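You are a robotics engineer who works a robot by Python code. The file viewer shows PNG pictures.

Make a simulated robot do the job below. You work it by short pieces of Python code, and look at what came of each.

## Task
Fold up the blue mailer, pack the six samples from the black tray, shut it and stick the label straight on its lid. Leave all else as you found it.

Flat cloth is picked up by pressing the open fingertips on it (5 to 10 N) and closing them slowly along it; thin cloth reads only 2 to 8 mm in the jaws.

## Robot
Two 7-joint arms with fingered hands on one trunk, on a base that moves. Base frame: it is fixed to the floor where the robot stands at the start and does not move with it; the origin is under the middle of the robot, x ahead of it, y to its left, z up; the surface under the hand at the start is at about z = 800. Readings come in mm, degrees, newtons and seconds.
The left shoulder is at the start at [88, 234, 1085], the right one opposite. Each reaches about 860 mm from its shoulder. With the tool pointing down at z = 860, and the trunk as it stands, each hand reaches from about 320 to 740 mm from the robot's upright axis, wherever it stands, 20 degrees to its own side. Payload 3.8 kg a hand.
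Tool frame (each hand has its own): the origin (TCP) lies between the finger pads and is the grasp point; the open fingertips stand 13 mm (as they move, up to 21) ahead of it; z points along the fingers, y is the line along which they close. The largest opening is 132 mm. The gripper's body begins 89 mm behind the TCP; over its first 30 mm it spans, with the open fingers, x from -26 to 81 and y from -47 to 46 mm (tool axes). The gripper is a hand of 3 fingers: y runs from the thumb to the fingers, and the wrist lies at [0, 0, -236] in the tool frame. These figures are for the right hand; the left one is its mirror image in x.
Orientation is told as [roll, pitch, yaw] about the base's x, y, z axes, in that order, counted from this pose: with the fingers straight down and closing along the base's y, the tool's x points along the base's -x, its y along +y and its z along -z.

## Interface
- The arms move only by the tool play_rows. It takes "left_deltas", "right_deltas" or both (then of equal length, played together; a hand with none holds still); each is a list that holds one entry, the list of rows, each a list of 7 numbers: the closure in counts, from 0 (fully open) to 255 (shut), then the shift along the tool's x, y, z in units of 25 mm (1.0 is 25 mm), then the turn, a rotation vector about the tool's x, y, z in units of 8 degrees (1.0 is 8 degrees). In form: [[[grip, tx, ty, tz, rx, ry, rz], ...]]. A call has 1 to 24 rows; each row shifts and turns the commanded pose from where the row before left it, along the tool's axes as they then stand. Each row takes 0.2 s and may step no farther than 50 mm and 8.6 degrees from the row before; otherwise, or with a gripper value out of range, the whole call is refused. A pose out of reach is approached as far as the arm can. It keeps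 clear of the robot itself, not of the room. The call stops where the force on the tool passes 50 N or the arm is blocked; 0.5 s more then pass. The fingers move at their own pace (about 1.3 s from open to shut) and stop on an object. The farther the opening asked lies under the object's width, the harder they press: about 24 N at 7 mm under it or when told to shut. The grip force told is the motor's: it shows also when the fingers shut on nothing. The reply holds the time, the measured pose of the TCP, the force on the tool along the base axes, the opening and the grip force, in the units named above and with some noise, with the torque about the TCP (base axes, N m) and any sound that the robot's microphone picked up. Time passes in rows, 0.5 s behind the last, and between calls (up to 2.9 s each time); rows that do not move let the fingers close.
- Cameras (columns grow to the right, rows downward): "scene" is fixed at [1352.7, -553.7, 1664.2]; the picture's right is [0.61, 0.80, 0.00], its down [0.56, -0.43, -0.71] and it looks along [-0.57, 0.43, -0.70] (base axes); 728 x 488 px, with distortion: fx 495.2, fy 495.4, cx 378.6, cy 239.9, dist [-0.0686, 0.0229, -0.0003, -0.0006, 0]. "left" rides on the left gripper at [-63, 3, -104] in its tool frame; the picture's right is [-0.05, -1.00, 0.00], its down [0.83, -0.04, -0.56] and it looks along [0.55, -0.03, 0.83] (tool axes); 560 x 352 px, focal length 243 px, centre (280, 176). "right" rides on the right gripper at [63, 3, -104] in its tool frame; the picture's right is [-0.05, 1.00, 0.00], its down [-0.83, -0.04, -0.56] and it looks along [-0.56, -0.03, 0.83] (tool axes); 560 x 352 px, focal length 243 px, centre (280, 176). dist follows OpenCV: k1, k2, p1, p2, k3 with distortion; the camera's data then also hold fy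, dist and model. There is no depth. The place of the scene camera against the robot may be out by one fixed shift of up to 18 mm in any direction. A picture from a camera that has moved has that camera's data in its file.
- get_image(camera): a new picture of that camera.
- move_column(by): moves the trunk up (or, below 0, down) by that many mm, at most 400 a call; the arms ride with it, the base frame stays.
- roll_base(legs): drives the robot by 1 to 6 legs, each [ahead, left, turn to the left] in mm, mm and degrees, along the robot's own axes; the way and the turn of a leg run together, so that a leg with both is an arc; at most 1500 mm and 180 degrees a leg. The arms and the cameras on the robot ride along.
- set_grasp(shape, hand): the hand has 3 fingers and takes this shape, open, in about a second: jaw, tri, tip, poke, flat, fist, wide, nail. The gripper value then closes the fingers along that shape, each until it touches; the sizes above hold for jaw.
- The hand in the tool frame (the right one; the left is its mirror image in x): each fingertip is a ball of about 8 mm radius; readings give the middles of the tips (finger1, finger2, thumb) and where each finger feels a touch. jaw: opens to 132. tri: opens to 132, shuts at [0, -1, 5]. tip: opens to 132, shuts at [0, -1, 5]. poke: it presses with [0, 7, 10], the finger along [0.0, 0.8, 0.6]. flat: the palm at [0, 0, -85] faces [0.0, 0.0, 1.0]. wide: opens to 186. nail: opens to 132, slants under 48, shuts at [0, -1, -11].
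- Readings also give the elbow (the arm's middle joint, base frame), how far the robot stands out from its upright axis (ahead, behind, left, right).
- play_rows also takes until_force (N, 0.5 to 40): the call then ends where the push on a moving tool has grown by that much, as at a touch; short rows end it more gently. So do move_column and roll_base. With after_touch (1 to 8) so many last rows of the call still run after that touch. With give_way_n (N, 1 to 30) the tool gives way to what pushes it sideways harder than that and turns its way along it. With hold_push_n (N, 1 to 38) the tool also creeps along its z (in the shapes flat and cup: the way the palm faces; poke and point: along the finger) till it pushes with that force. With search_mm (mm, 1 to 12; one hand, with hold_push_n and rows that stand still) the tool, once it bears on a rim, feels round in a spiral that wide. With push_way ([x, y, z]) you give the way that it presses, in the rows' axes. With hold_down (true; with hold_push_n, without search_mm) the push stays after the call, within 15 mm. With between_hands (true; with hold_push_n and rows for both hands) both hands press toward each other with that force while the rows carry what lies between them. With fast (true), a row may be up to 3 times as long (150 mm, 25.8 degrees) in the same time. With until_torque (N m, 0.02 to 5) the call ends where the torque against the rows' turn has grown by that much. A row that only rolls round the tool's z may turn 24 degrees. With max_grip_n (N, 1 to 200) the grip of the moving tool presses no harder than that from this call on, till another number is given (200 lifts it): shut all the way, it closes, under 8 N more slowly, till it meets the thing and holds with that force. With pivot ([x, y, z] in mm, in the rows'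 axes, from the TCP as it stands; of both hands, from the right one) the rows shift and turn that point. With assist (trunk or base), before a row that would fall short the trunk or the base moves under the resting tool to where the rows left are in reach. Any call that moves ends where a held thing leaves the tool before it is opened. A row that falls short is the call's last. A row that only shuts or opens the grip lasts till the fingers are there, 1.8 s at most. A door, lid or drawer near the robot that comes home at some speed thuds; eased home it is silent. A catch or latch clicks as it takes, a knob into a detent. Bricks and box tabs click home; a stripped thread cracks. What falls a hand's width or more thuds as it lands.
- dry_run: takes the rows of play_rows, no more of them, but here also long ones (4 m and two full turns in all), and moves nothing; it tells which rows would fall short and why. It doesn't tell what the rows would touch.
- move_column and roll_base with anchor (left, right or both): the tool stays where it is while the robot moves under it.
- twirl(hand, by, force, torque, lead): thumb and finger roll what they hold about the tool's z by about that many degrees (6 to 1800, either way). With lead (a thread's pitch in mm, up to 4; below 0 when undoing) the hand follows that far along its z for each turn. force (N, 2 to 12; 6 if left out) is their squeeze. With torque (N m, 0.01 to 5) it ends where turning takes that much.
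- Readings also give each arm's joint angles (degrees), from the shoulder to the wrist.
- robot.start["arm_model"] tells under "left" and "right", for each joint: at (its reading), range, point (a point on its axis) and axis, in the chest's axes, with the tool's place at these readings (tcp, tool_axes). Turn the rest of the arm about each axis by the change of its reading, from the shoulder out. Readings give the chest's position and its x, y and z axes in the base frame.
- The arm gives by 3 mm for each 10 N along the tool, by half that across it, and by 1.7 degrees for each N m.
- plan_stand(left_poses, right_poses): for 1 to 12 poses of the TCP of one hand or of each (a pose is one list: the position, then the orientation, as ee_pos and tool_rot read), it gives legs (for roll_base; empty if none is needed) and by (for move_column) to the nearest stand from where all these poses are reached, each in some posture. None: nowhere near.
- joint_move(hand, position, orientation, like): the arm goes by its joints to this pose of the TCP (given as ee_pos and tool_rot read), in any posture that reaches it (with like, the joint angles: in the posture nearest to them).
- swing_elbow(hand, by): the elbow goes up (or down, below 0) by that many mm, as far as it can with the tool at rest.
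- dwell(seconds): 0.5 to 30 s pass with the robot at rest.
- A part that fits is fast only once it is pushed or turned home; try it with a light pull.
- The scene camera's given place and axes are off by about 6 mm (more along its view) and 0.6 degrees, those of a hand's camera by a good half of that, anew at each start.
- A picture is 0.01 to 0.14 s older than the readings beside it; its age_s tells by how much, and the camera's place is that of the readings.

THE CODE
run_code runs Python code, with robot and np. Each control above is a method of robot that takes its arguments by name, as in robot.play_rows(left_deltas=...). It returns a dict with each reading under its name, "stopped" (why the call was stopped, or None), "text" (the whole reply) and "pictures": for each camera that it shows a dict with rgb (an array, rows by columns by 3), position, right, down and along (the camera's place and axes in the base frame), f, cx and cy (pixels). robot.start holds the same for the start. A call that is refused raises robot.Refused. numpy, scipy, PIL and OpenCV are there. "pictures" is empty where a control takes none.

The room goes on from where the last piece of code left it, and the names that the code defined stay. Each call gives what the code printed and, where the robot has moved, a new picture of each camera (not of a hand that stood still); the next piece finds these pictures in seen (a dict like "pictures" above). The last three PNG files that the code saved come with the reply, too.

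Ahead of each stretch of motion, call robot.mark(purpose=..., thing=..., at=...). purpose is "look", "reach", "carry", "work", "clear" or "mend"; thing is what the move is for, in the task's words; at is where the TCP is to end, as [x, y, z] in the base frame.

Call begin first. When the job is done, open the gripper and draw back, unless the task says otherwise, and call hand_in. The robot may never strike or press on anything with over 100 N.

Request:
begin()

```text
The code runs in /workdir/runs/start0.
clock: 0.0
left_ee_pos: [363.5, 464.7, 1028.0]
left_tool_rot: [0.0, 0.0, -0.1]
left_contact_force: [-0.7, -0.7, -0.1]
left_torque: [-0.03, 0.0, 0.03]
left_gripper_width: 131.8
left_finger_force: 0.0
left_shape: jaw
left_fingertips: [[-11.8, 74.3, 5.1], [11.9, 73.7, 4.1], [0.5, -74.9, 4.0]]
left_joint angles: [123.9, 16.2, 76.0, 110.5, -106.9, -115.2, -15.3]
left_elbow: [404.9, 198.2, 1131.0]
right_ee_pos: [368.8, 43.8, 972.7]
right_tool_rot: [0.0, 0.0, -0.1]
right_contact_force: [-1.0, 0.2, -0.3]
right_torque: [-0.02, 0.04, -0.03]
right_gripper_width: 131.9
right_finger_force: 0.0
right_shape: jaw
right_fingertips: [[12.1, 73.5, 5.1], [-12.3, 74.3, 5.4], [0.2, -74.2, 3.4]]
right_joint angles: [121.7, 33.4, -60.2, 107.6, 102.6, -102.7, 13.4]
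right_elbow: [405.7, -239.4, 1136.4]
trunk travel left (down, up): [-375.0, 107.0]
robot x, y, heading: [-1.4, -2.9, 0.0]
stands out: [471.0, 280.0, 548.0, 315.0]
chest position: [40.4, -0.2, 1074.3]
chest axes: [[0.8929, 0.0, -0.4503], [0.0, 1.0, 0.0], [0.4503, 0.0, 0.8929]]
at 0 s; pictures: scene, right, left
```

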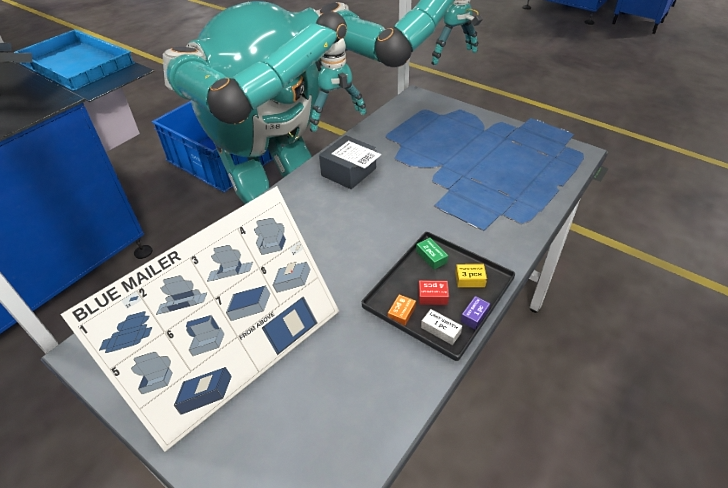

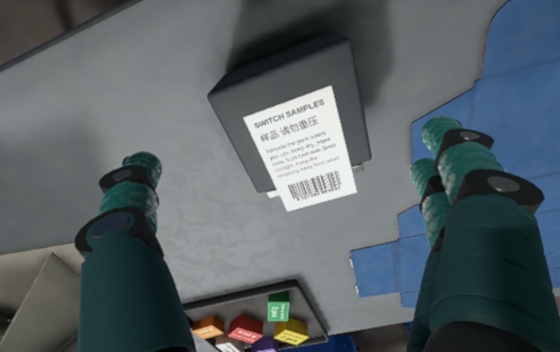

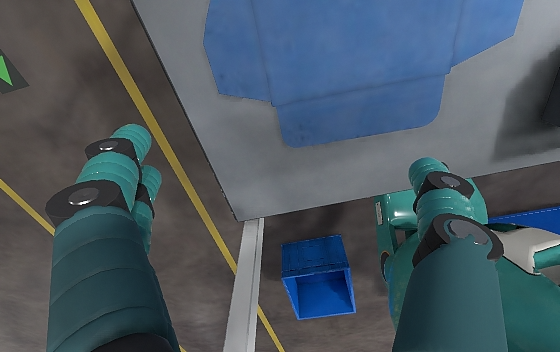

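```python
import numpy as np, cv2, json
from PIL import Image
print(robot.start.keys())
P=robot.start['pictures']
for k,v in P.items():
    print(k,{a:(b if a!='rgb' else b.shape) for a,b in v.items()})
print(robot.start['arm_model'])
im=P['scene']['rgb']
def crop(im,x0,y0,x1,y1,s,name):
    c=cv2.resize(im[y0:y1,x0:x1],None,fx=s,fy=s,interpolation=cv2.INTER_CUBIC)
    Image.fromarray(c).save(name)
crop(im,50,175,350,460,4,'a.png')
crop(im,370,95,620,245,5,'b.png')
crop(im,350,220,530,370,6,'c.png')
```

```text
dict_keys(['stopped', 'text', 'clock', 'left_ee_pos', 'left_tool_rot', 'left_contact_force', 'left_torque', 'left_gripper_width', 'left_finger_force', 'left_shape', 'left_fingertips', 'left_joint angles', 'left_elbow', 'right_ee_pos', 'right_tool_rot', 'right_contact_force', 'right_torque', 'right_gripper_width', 'right_finger_force', 'right_shape', 'right_fingertips', 'right_joint angles', 'right_elbow', 'trunk travel left (down, up)', 'robot x, y, heading', 'stands out', 'chest position', 'chest axes', 'pictures', 'arm_model'])
scene {'position': array([1352.7, -553.7, 1664.2]), 'right': array([0.6055, 0.7958, 0.    ]), 'down': array([ 0.56  , -0.4261, -0.7105]), 'along': array([-0.5655,  0.4303, -0.7037]), 'f': 495.2, 'cx': 378.6, 'cy': 239.9, 'fy': 495.4, 'dist': array([-0.0686,  0.0229, -0.0003, -0.0006,  0.    ]), 'model': 'radial', 'age_s': 0.077, 'rgb': (488, 728, 3)}
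right {'position': array([ 306.1,   47.9, 1074.4]), 'right': array([5.180e-02, 9.987e-01, 5.000e-04]), 'down': array([ 0.8307, -0.0433,  0.555 ]), 'along': array([ 0.5543, -0.0284, -0.8319]), 'f': 243.2, 'cx': 280.0, 'cy': 176.0, 'age_s': 0.04, 'rgb': (352, 560, 3)}
left {'position': array([ 426.5,  466.1, 1133.1]), 'right': array([ 0.0503, -0.9987, -0.001 ]), 'down': array([-0.8308, -0.0424,  0.555 ]), 'along': array([-0.5543, -0.027 , -0.8318]), 'f': 243.2, 'cx': 280.0, 'cy': 176.0, 'age_s': 0.034, 'rgb': (352, 560, 3)}
{'left': {'at': [123.91, 16.16, 75.96, 110.48, -106.89, -115.17, -15.31], 'range': [[-66.0, 170.0], [-23.0, 147.0], [-147.0, 147.0], [2.0, 144.0], [-164.0, 164.0], [-115.0, 115.0], [-172.0, 172.0]], 'point': [[20.0, 173.9, 0.0], [36.9, 233.5, 30.4], [117.2, 215.9, 81.4], [300.9, 200.4, 214.9], [284.2, 287.5, 260.5], [202.5, 464.2, 315.8], [227.3, 464.2, 266.6]], 'axis': [[0.0, -0.9553, -0.2955], [-0.5579, -0.2453, 0.7929], [-0.8298, 0.182, -0.5275], [-0.5448, -0.4689, 0.6952], [0.4035, -0.8734, -0.2728], [0.8617, 0.2624, 0.4344], [-0.4501, 0.0, 0.893]], 'slides': [False, False, False, False, False, False, False], 'tcp': [308.9, 464.2, 104.7], 'tool_axes': [[-0.893, 0.0016, -0.4501], [0.0015, 1.0, 0.0007], [0.4501, 0.0, -0.893]]}, 'right': {'at': [121.73, 33.4, -60.21, 107.61, 102.58, -102.72, 13.36], 'range': [[-66.0, 170.0], [-23.0, 147.0], [-147.0, 147.0], [2.0, 144.0], [-164.0, 164.0], [-115.0, 115.0], [-172.0, 172.0]], 'point': [[20.0, -173.9, 0.0], [37.4, -233.7, 29.7], [116.3, -245.1, 84.4], [299.0, -243.3, 220.1], [293.0, -147.6, 247.6], [232.4, 44.5, 266.9], [257.2, 44.5, 217.8]], 'axis': [[0.0, -0.9553, 0.2955], [0.5259, -0.2513, -0.8125], [0.8167, -0.1176, 0.565], [-0.5744, -0.2591, 0.7765], [-0.2996, 0.9493, 0.0952], [0.8686, 0.2301, 0.4389],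 [0.451, -0.0002, -0.8925]], 'slides': [False, False, False, False, False, False, False], 'tcp': [339.0, 44.5, 56.0], 'tool_axes': [[-0.8925, 0.0011, -0.451], [0.001, 1.0, 0.0003], [0.451, -0.0002, -0.8925]]}}
at 0 s; pictures: a.png, b.png, c.png
```

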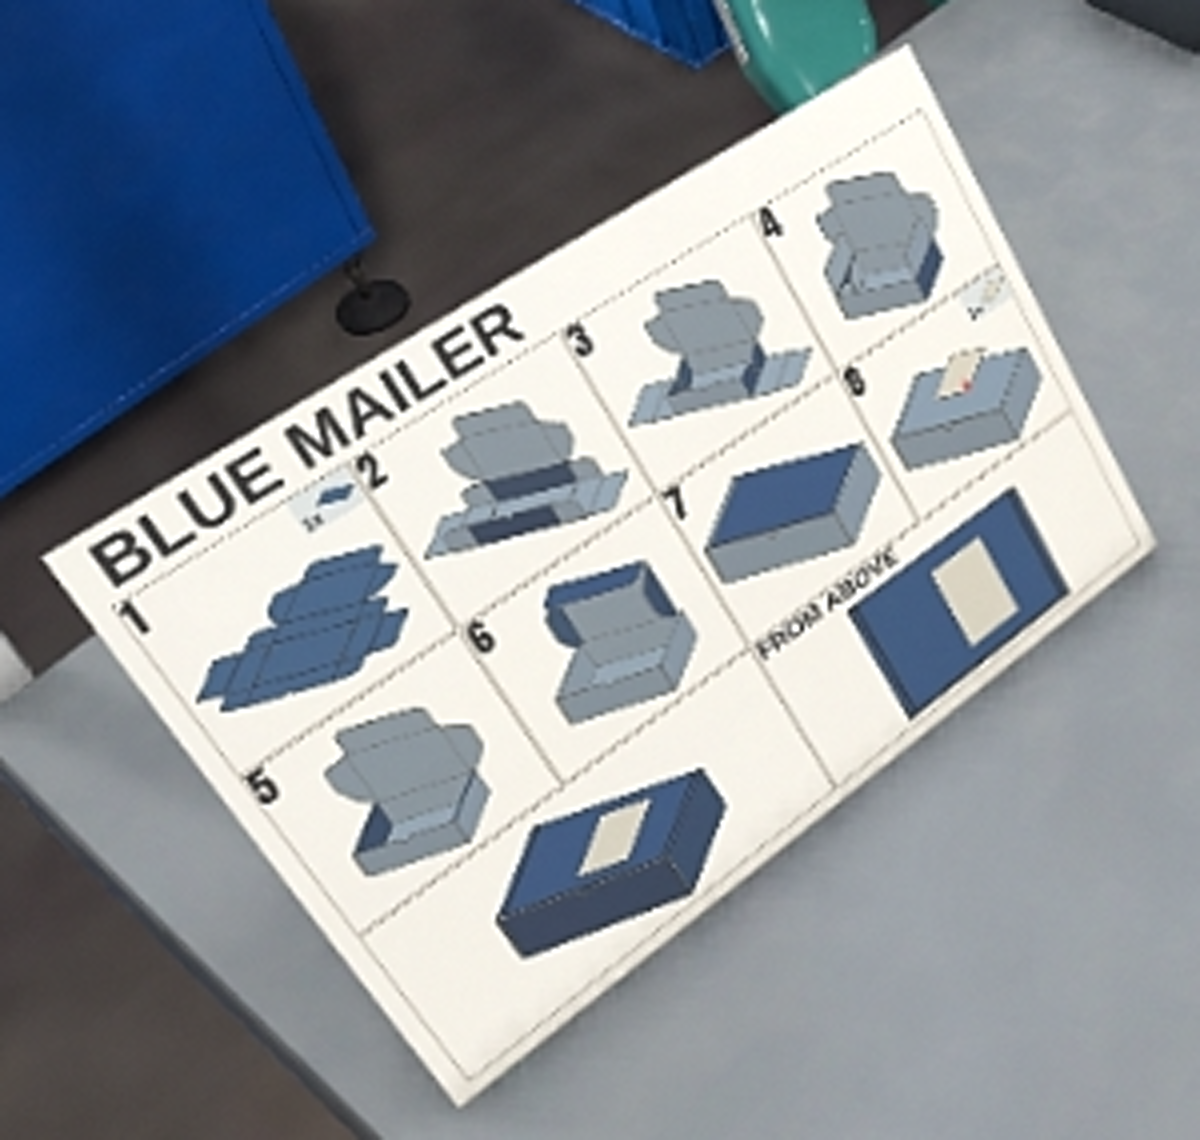

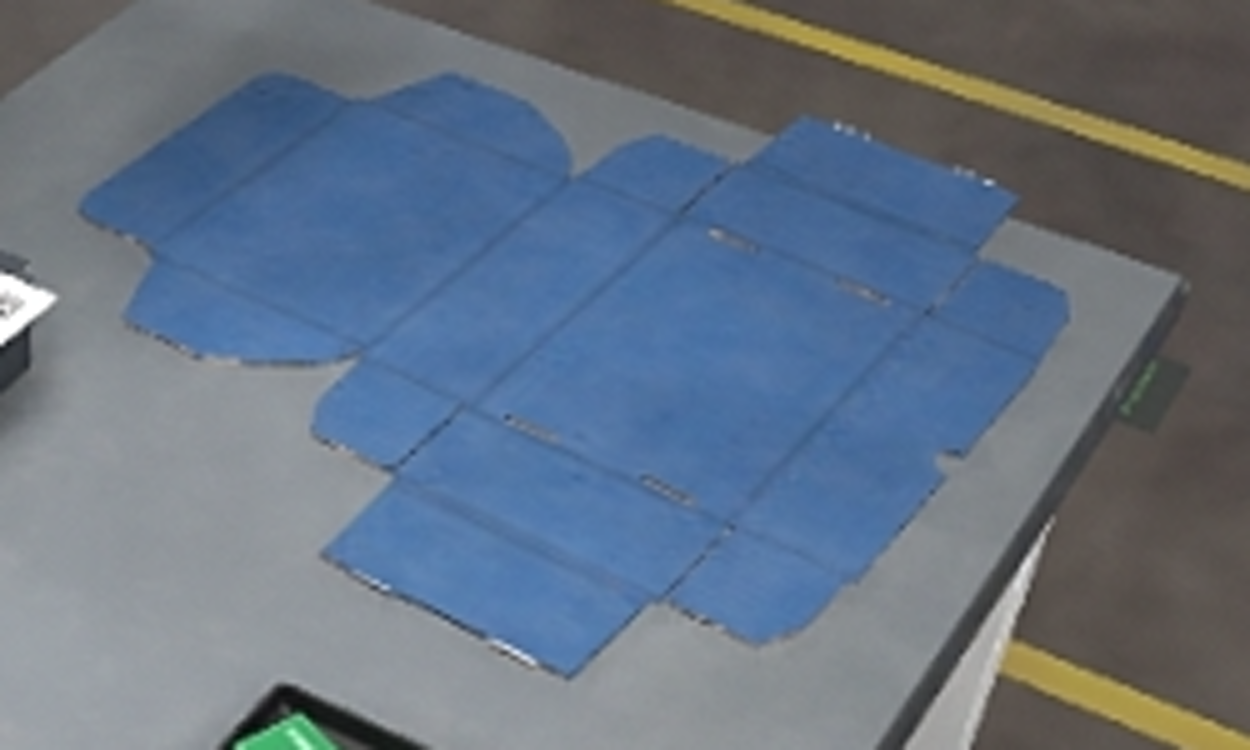

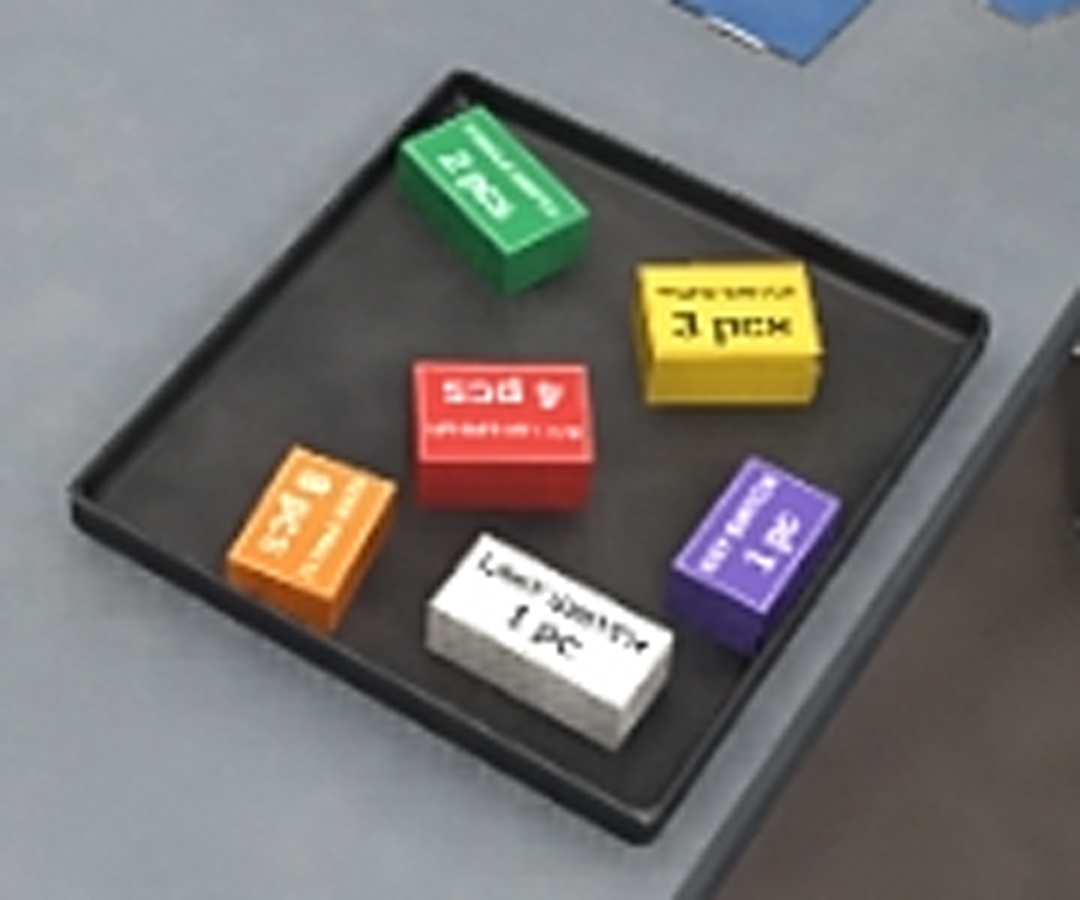

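```python
def proj(cam,pts):
    pts=np.atleast_2d(np.array(pts,float))
    d=pts-cam['position']
    x=d@cam['right']; y=d@cam['down']; z=d@cam['along']
    x=x/z;y=y/z
    if 'dist' in cam:
        k1,k2,p1,p2,k3=cam['dist']; r2=x*x+y*y
        rad=1+k1*r2+k2*r2**2+k3*r2**3
        x,y=x*rad+2*p1*x*y+p2*(r2+2*x*x), y*rad+p1*(r2+2*y*y)+2*p2*x*y
    u=cam['f']*x+cam['cx']; v=cam.get('fy',cam['f'])*y+cam['cy']
    u=np.where(z>0,u,-1e4); v=np.where(z>0,v,-1e4)
    return np.stack([u,v],1)
def ray(cam,u,v):
    K=np.array([[cam['f'],0,cam['cx']],[0,cam.get('fy',cam['f']),cam['cy']],[0,0,1]])
    p=cv2.undistortPoints(np.array([[[u,v]]],float),K,np.array(cam.get('dist',np.zeros(5)),float))[0,0]
    d=p[0]*cam['right']+p[1]*cam['down']+cam['along']
    return d/np.linalg.norm(d)
def hit(cam,u,v,z=800):
    d=ray(cam,u,v); t=(z-cam['position'][2])/d[2]
    return cam['position']+t*d
def tri(obs):
    A=np.zeros((3,3));b=np.zeros(3)
    for cam,u,v in obs:
        d=ray(cam,u,v);M=np.eye(3)-np.outer(d,d);A+=M;b+=M@cam['position']
    p=np.linalg.solve(A,b)
    return p,[float(np.linalg.norm(np.cross(p-c['position'],ray(c,u,v)))) for c,u,v in obs]
def rect(cam,x0,x1,y0,y1,z=800,s=2,name=None,grid=50):
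    # up = +x, left = +y
    xs=np.arange(x1,x0,-1/s); ys=np.arange(y1,y0,-1/s)
    X,Y=np.meshgrid(xs,ys,indexing='ij')
    uv=proj(cam,np.stack([X.ravel(),Y.ravel(),np.full(X.size,z)],1)).astype(np.float32)
    o=cv2.remap(cam['rgb'],uv[:,0].reshape(X.shape),uv[:,1].reshape(X.shape),cv2.INTER_CUBIC)
    o=np.ascontiguousarray(o)
    if grid:
        for x in range(int(np.ceil(x0/grid))*grid,int(x1)+1,grid):
            r=int(round((x1-x)*s))
            cv2.putText(o,str(x),(2,r+4),0,0.4,(255,255,0),1)
            for y in range(int(np.ceil(y0/grid))*grid,int(y1)+1,grid):
                c=int(round((y1-y)*s)); cv2.drawMarker(o,(c,r),(255,255,0),cv2.MARKER_CROSS,5,1)
        for y in range(int(np.ceil(y0/grid))*grid,int(y1)+1,grid):
            c=int(round((y1-y)*s)); cv2.putText(o,str(y),(c-12,12),0,0.4,(255,255,0),1)
    if name: Image.fromarray(o).save(name)
    return o
S0=P['scene'];L0=P['left'];R0=P['right']
rect(S0,150,1000,-850,650,800,1,'a.png',100)
rect(S0,200,900,0,650,800,2,'b.png')
rect(L0,200,900,0,650,800,2,'c.png');
```

```text
at 0 s; pictures: a.png, b.png, c.png
```

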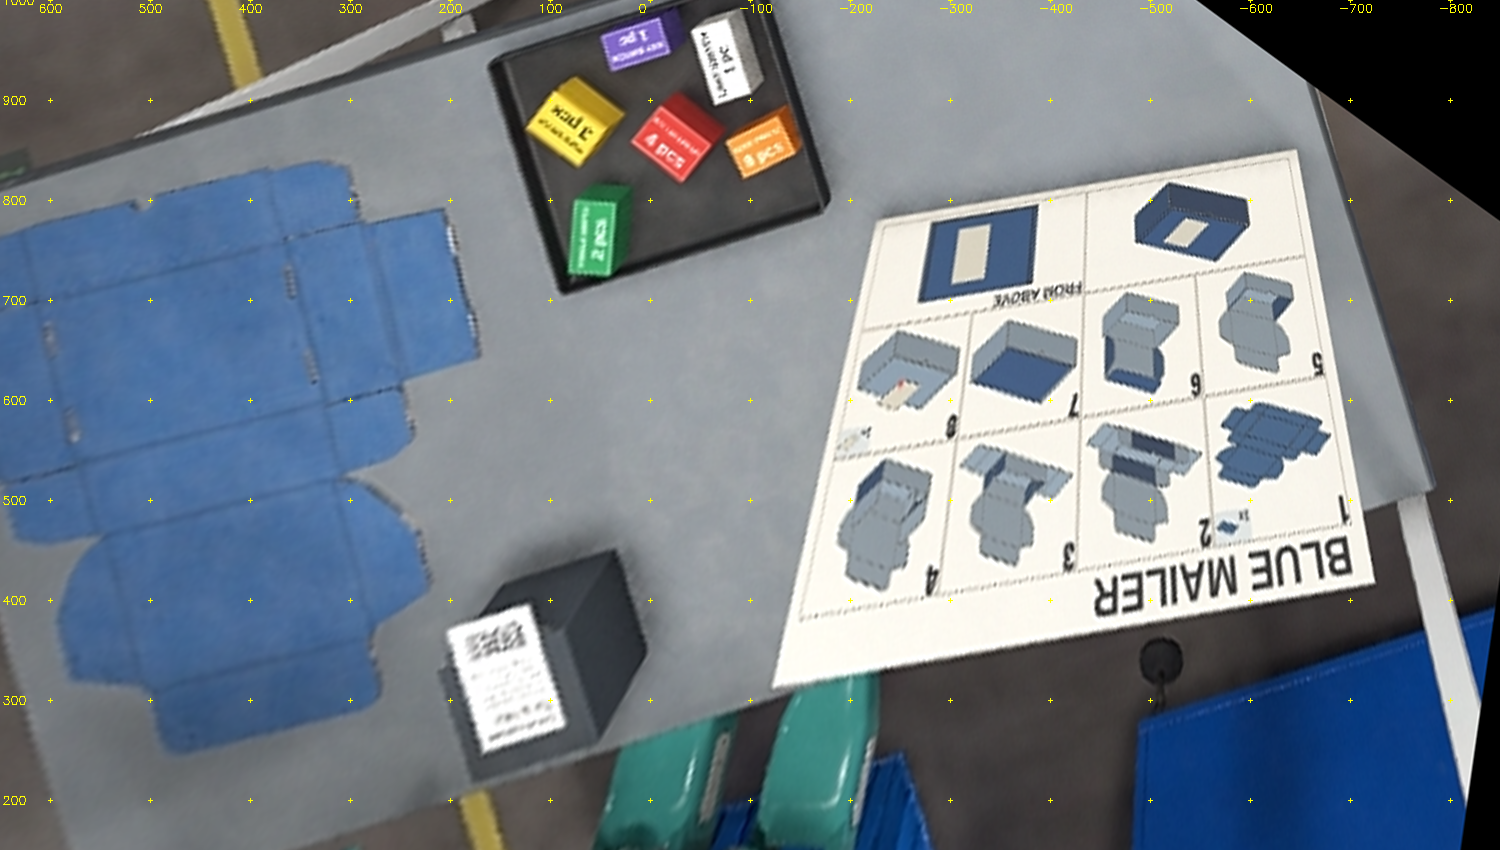

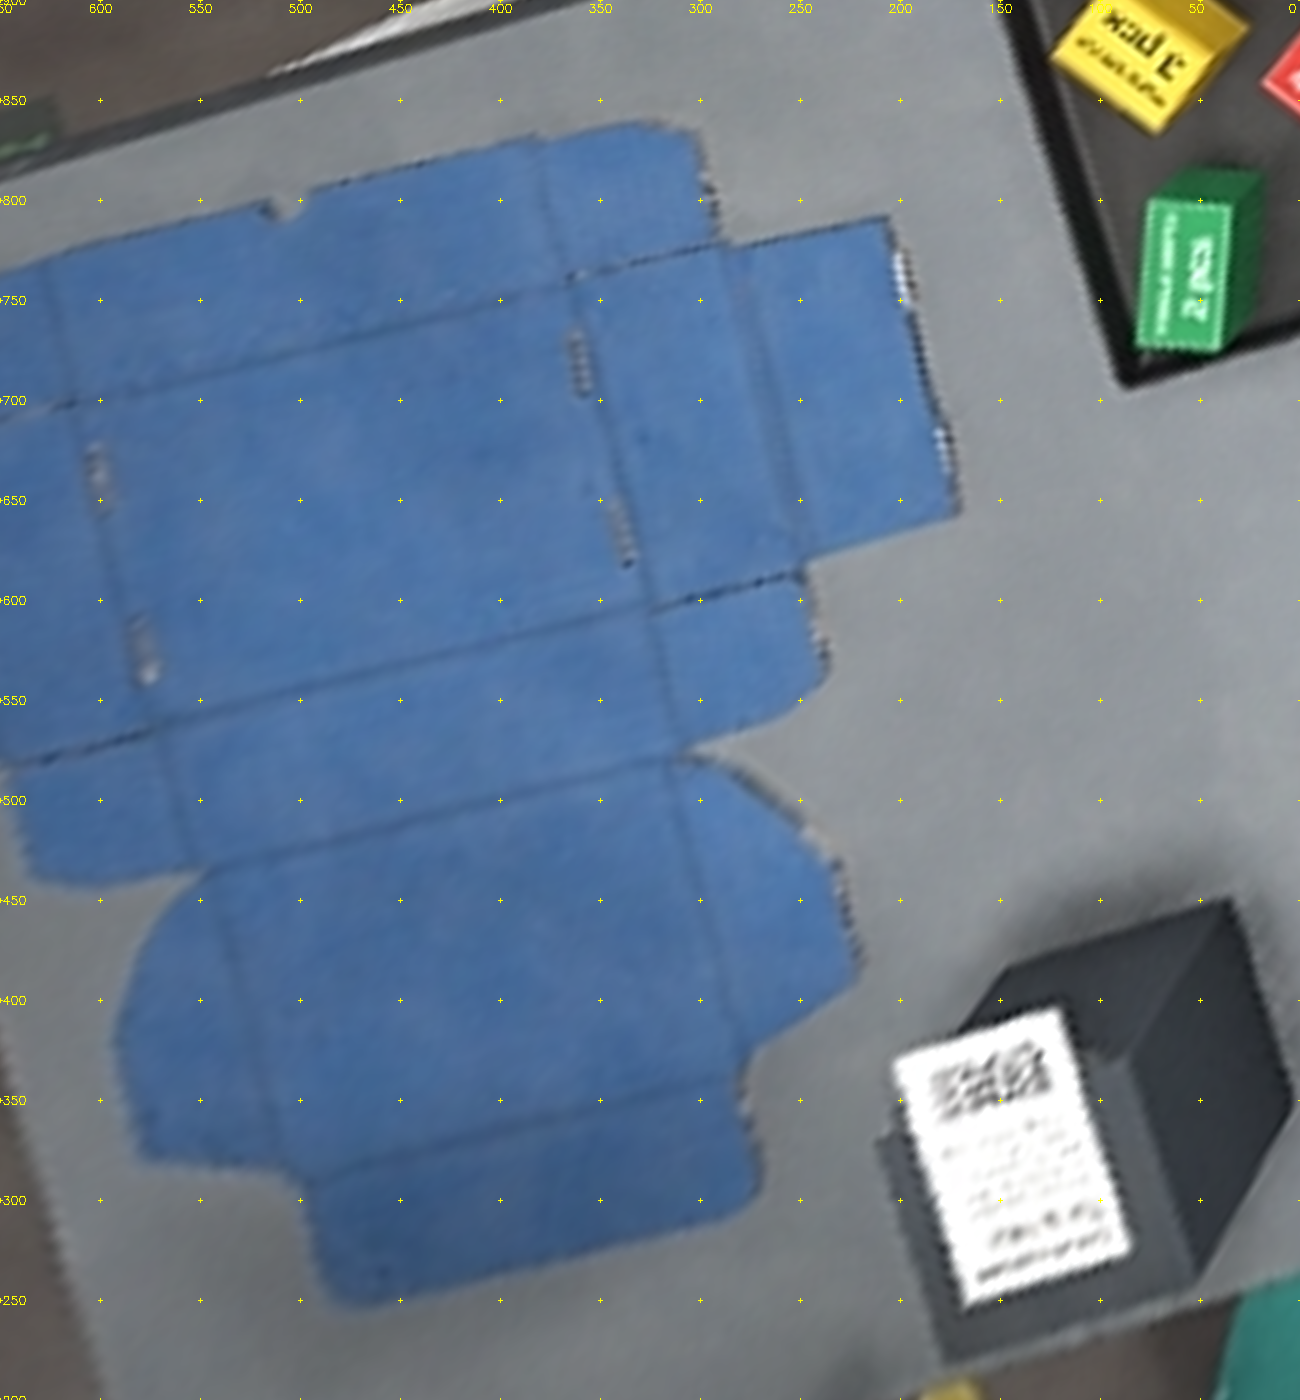

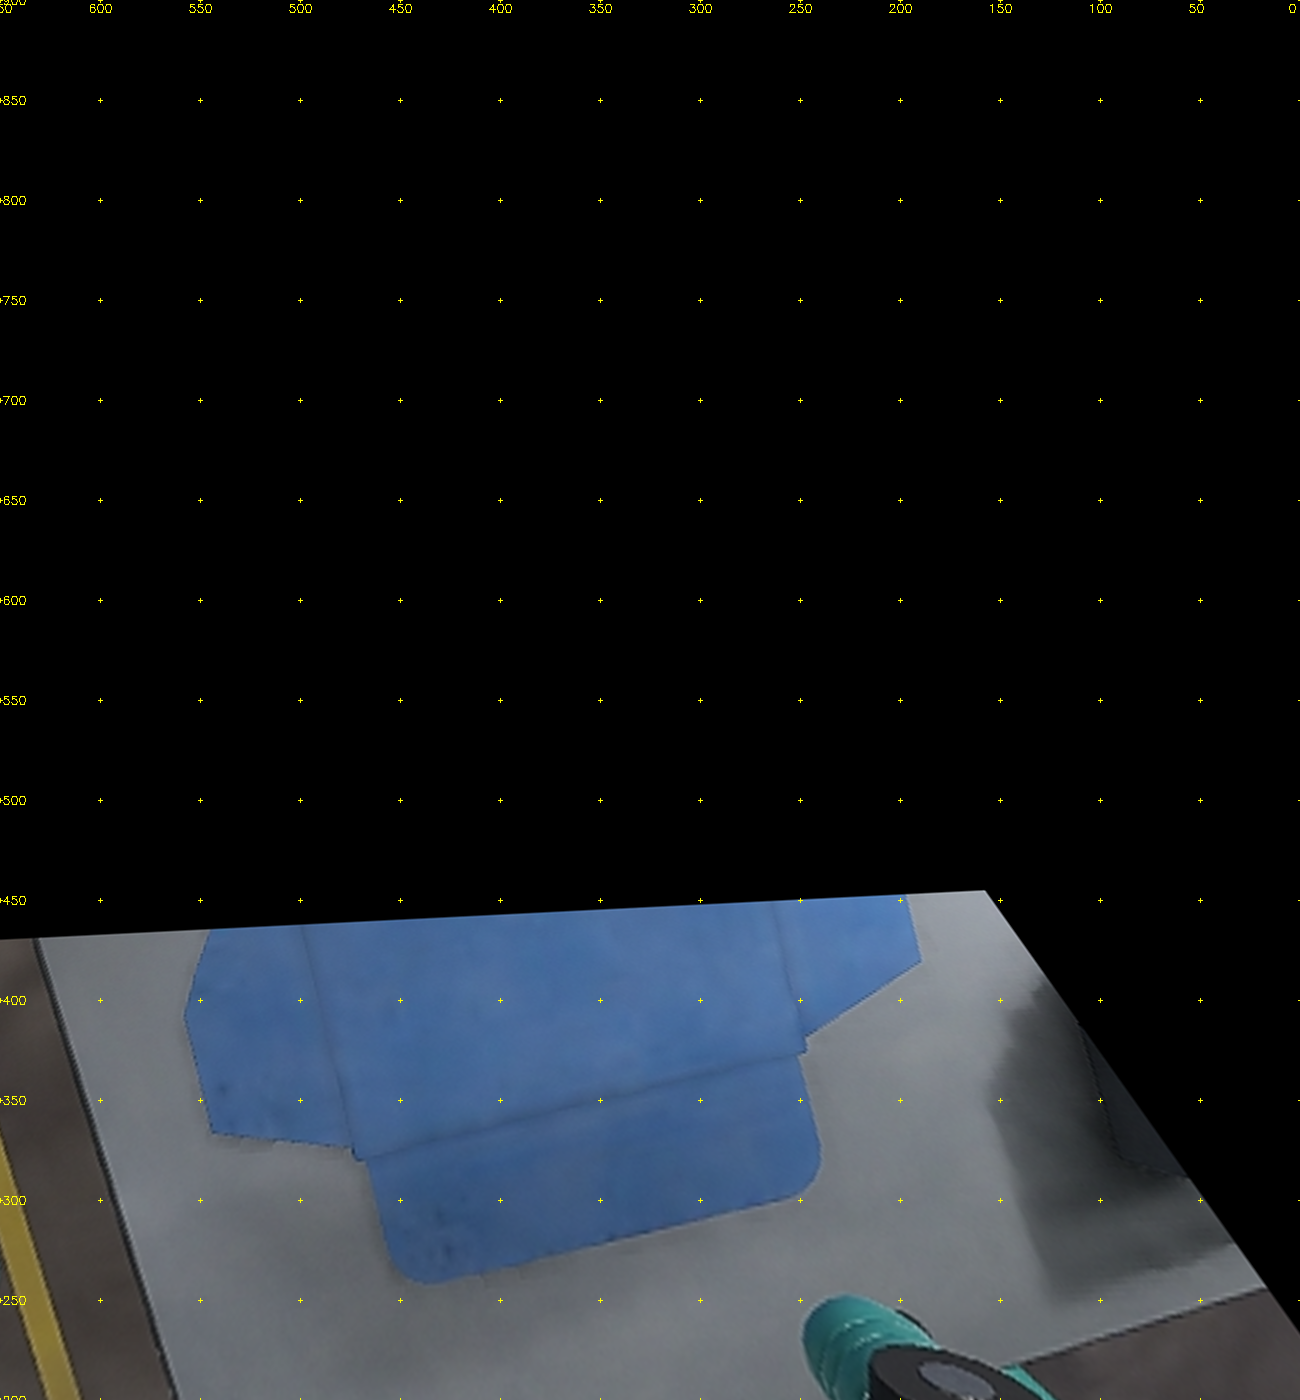

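```python
def avg(camname,n=8):
    ims=[]
    for i in range(n):
        r=robot.get_image(camera=camname)
        c=r['pictures'][camname]; ims.append(c['rgb'].astype(float))
    c=dict(c); c['rgb']=np.clip(np.mean(ims,0),0,255).astype(np.uint8)
    return c
r=robot.get_image(camera='scene'); print(r['text'])
S0=avg('scene',8); print(robot.get_image(camera='scene')['text'])
src=np.float32([[42,553],[908,43],[1155,545],[458,1108]])/4+[50,175]
src=(src-0.375).astype(np.float32)
H=cv2.getPerspectiveTransform(src,np.float32([[0,0],[1600,0],[1600,1200],[0,1200]]))
o=cv2.warpPerspective(S0['rgb'],H,(1600,1200),flags=cv2.INTER_LANCZOS4)
Image.fromarray(o).save('a.png')
rect(R0,200,950,-200,400,800,2,'b.png')
crop(R0['rgb'],190,20,390,230,5,'c.png')
```

```text
taken
taken
at 0 s; pictures: a.png, b.png, c.png
```

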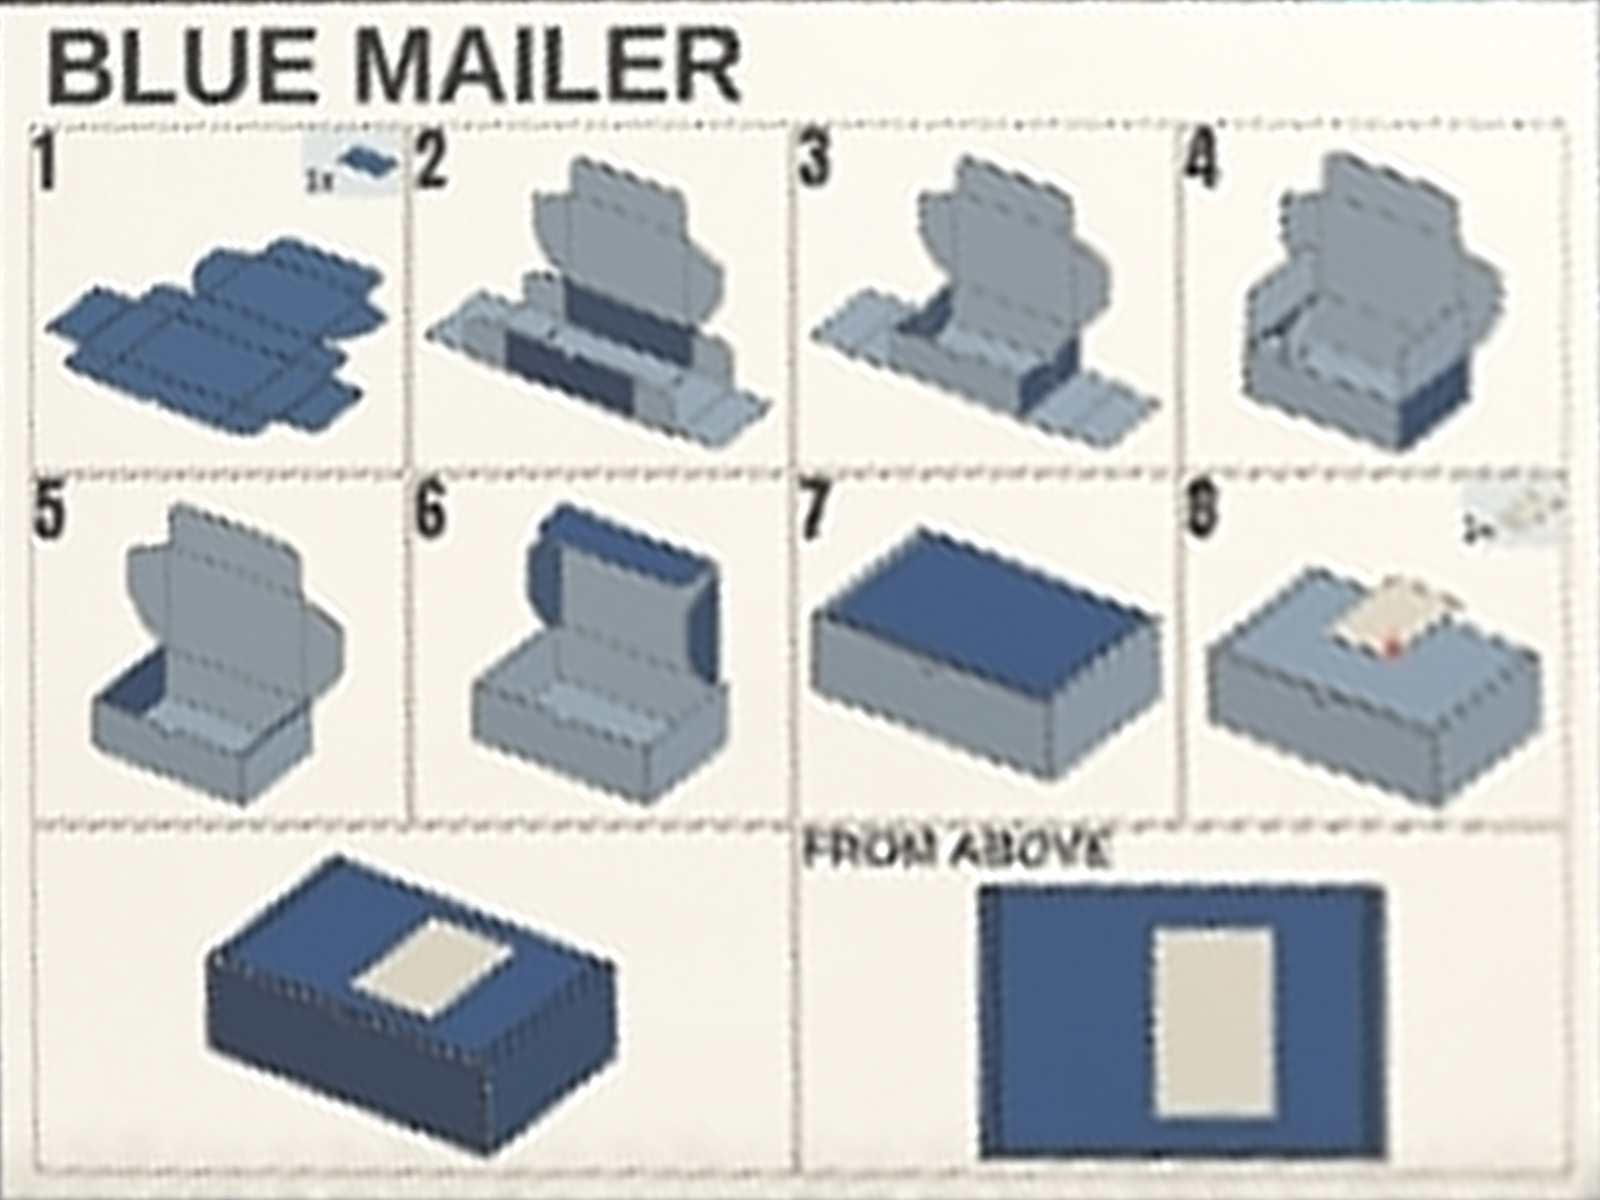

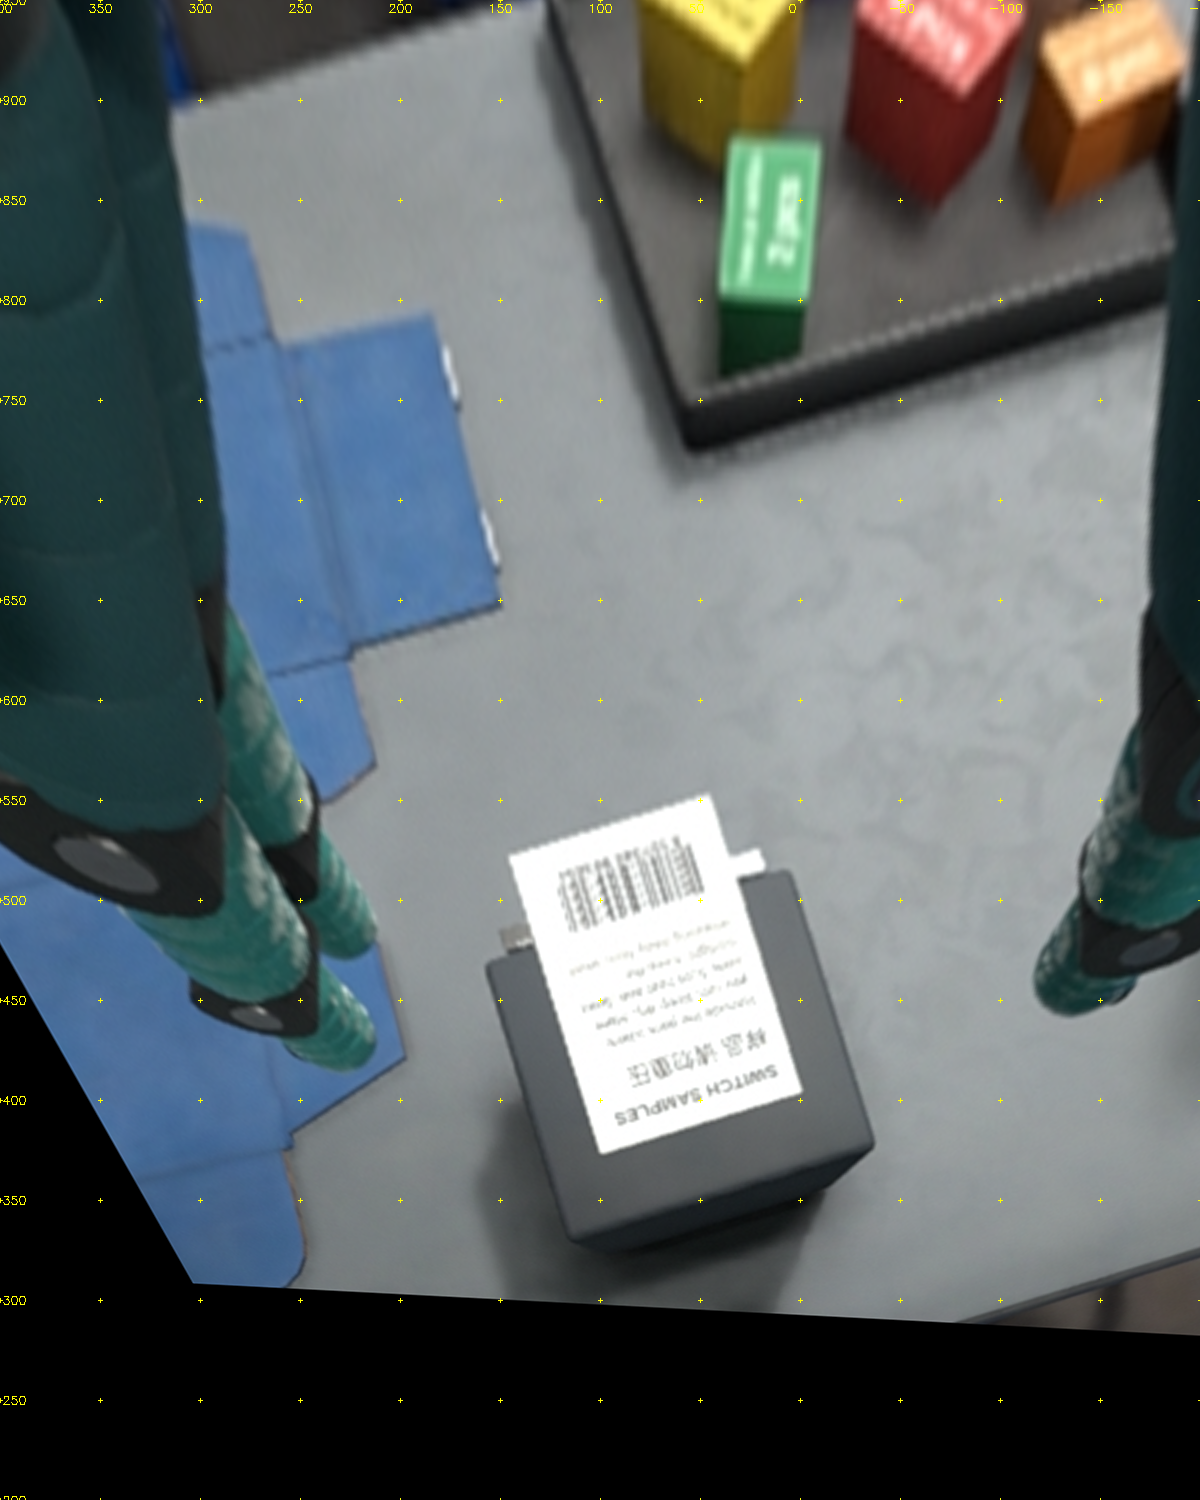

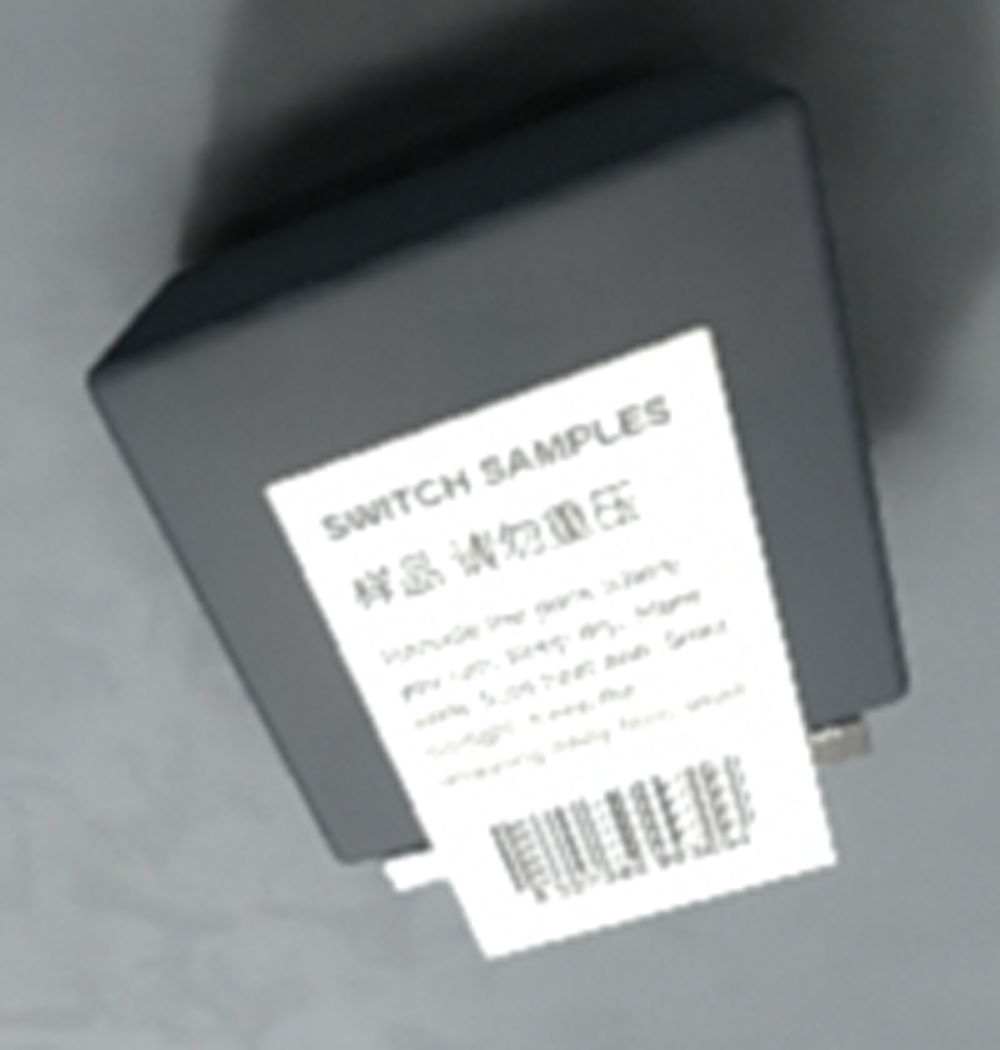

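```python
L0=avg('left',6);R0=avg('right',6)
def zoom(cam,x0,y0,x1,y1,s,name=None,step=10,pts=None,lines=None,gain=1.0):
    im=cam['rgb'] if isinstance(cam,dict) else cam
    M=np.float32([[s,0,-(x0)*s],[0,s,-(y0)*s]])
    o=cv2.warpAffine(im,M,(int((x1-x0)*s),int((y1-y0)*s)),flags=cv2.INTER_CUBIC)
    if gain!=1: o=np.clip(255*(o/255.)**(1/gain),0,255).astype(np.uint8)
    if step:
        for x in range(int(np.ceil(x0/step))*step,x1,step):
            cv2.line(o,(int((x-x0)*s),0),(int((x-x0)*s),6),(255,255,0),1); 
            if (x//step)%2==0: cv2.putText(o,str(x),(int((x-x0)*s)-12,18),0,0.4,(255,255,0),1)
        for y in range(int(np.ceil(y0/step))*step,y1,step):
            cv2.line(o,(0,int((y-y0)*s)),(6,int((y-y0)*s)),(255,255,0),1); 
            if (y//step)%2==0: cv2.putText(o,str(y),(8,int((y-y0)*s)+4),0,0.4,(255,255,0),1)
    if pts is not None:
        for p in proj(cam,pts): cv2.circle(o,(int(round((p[0]-x0)*s)),int(round((p[1]-y0)*s))),3,(255,0,0),1)
    if lines is not None:
        for l in lines:
            q=proj(cam,l)
            if (q<-9000).any(): continue
            q=((q-[x0,y0])*s*16).astype(np.int32)
            cv2.polylines(o,[q],False,(255,60,0),1,cv2.LINE_AA,4)
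    if name: Image.fromarray(o).save(name)
    return o
zoom(S0,300,0,500,200,7,'a.png')
zoom(S0,410,100,620,280,7,'b.png')
zoom(R0,330,0,560,352,4,'c.png');
```

```text
at 0 s; pictures: a.png, b.png, c.png
```

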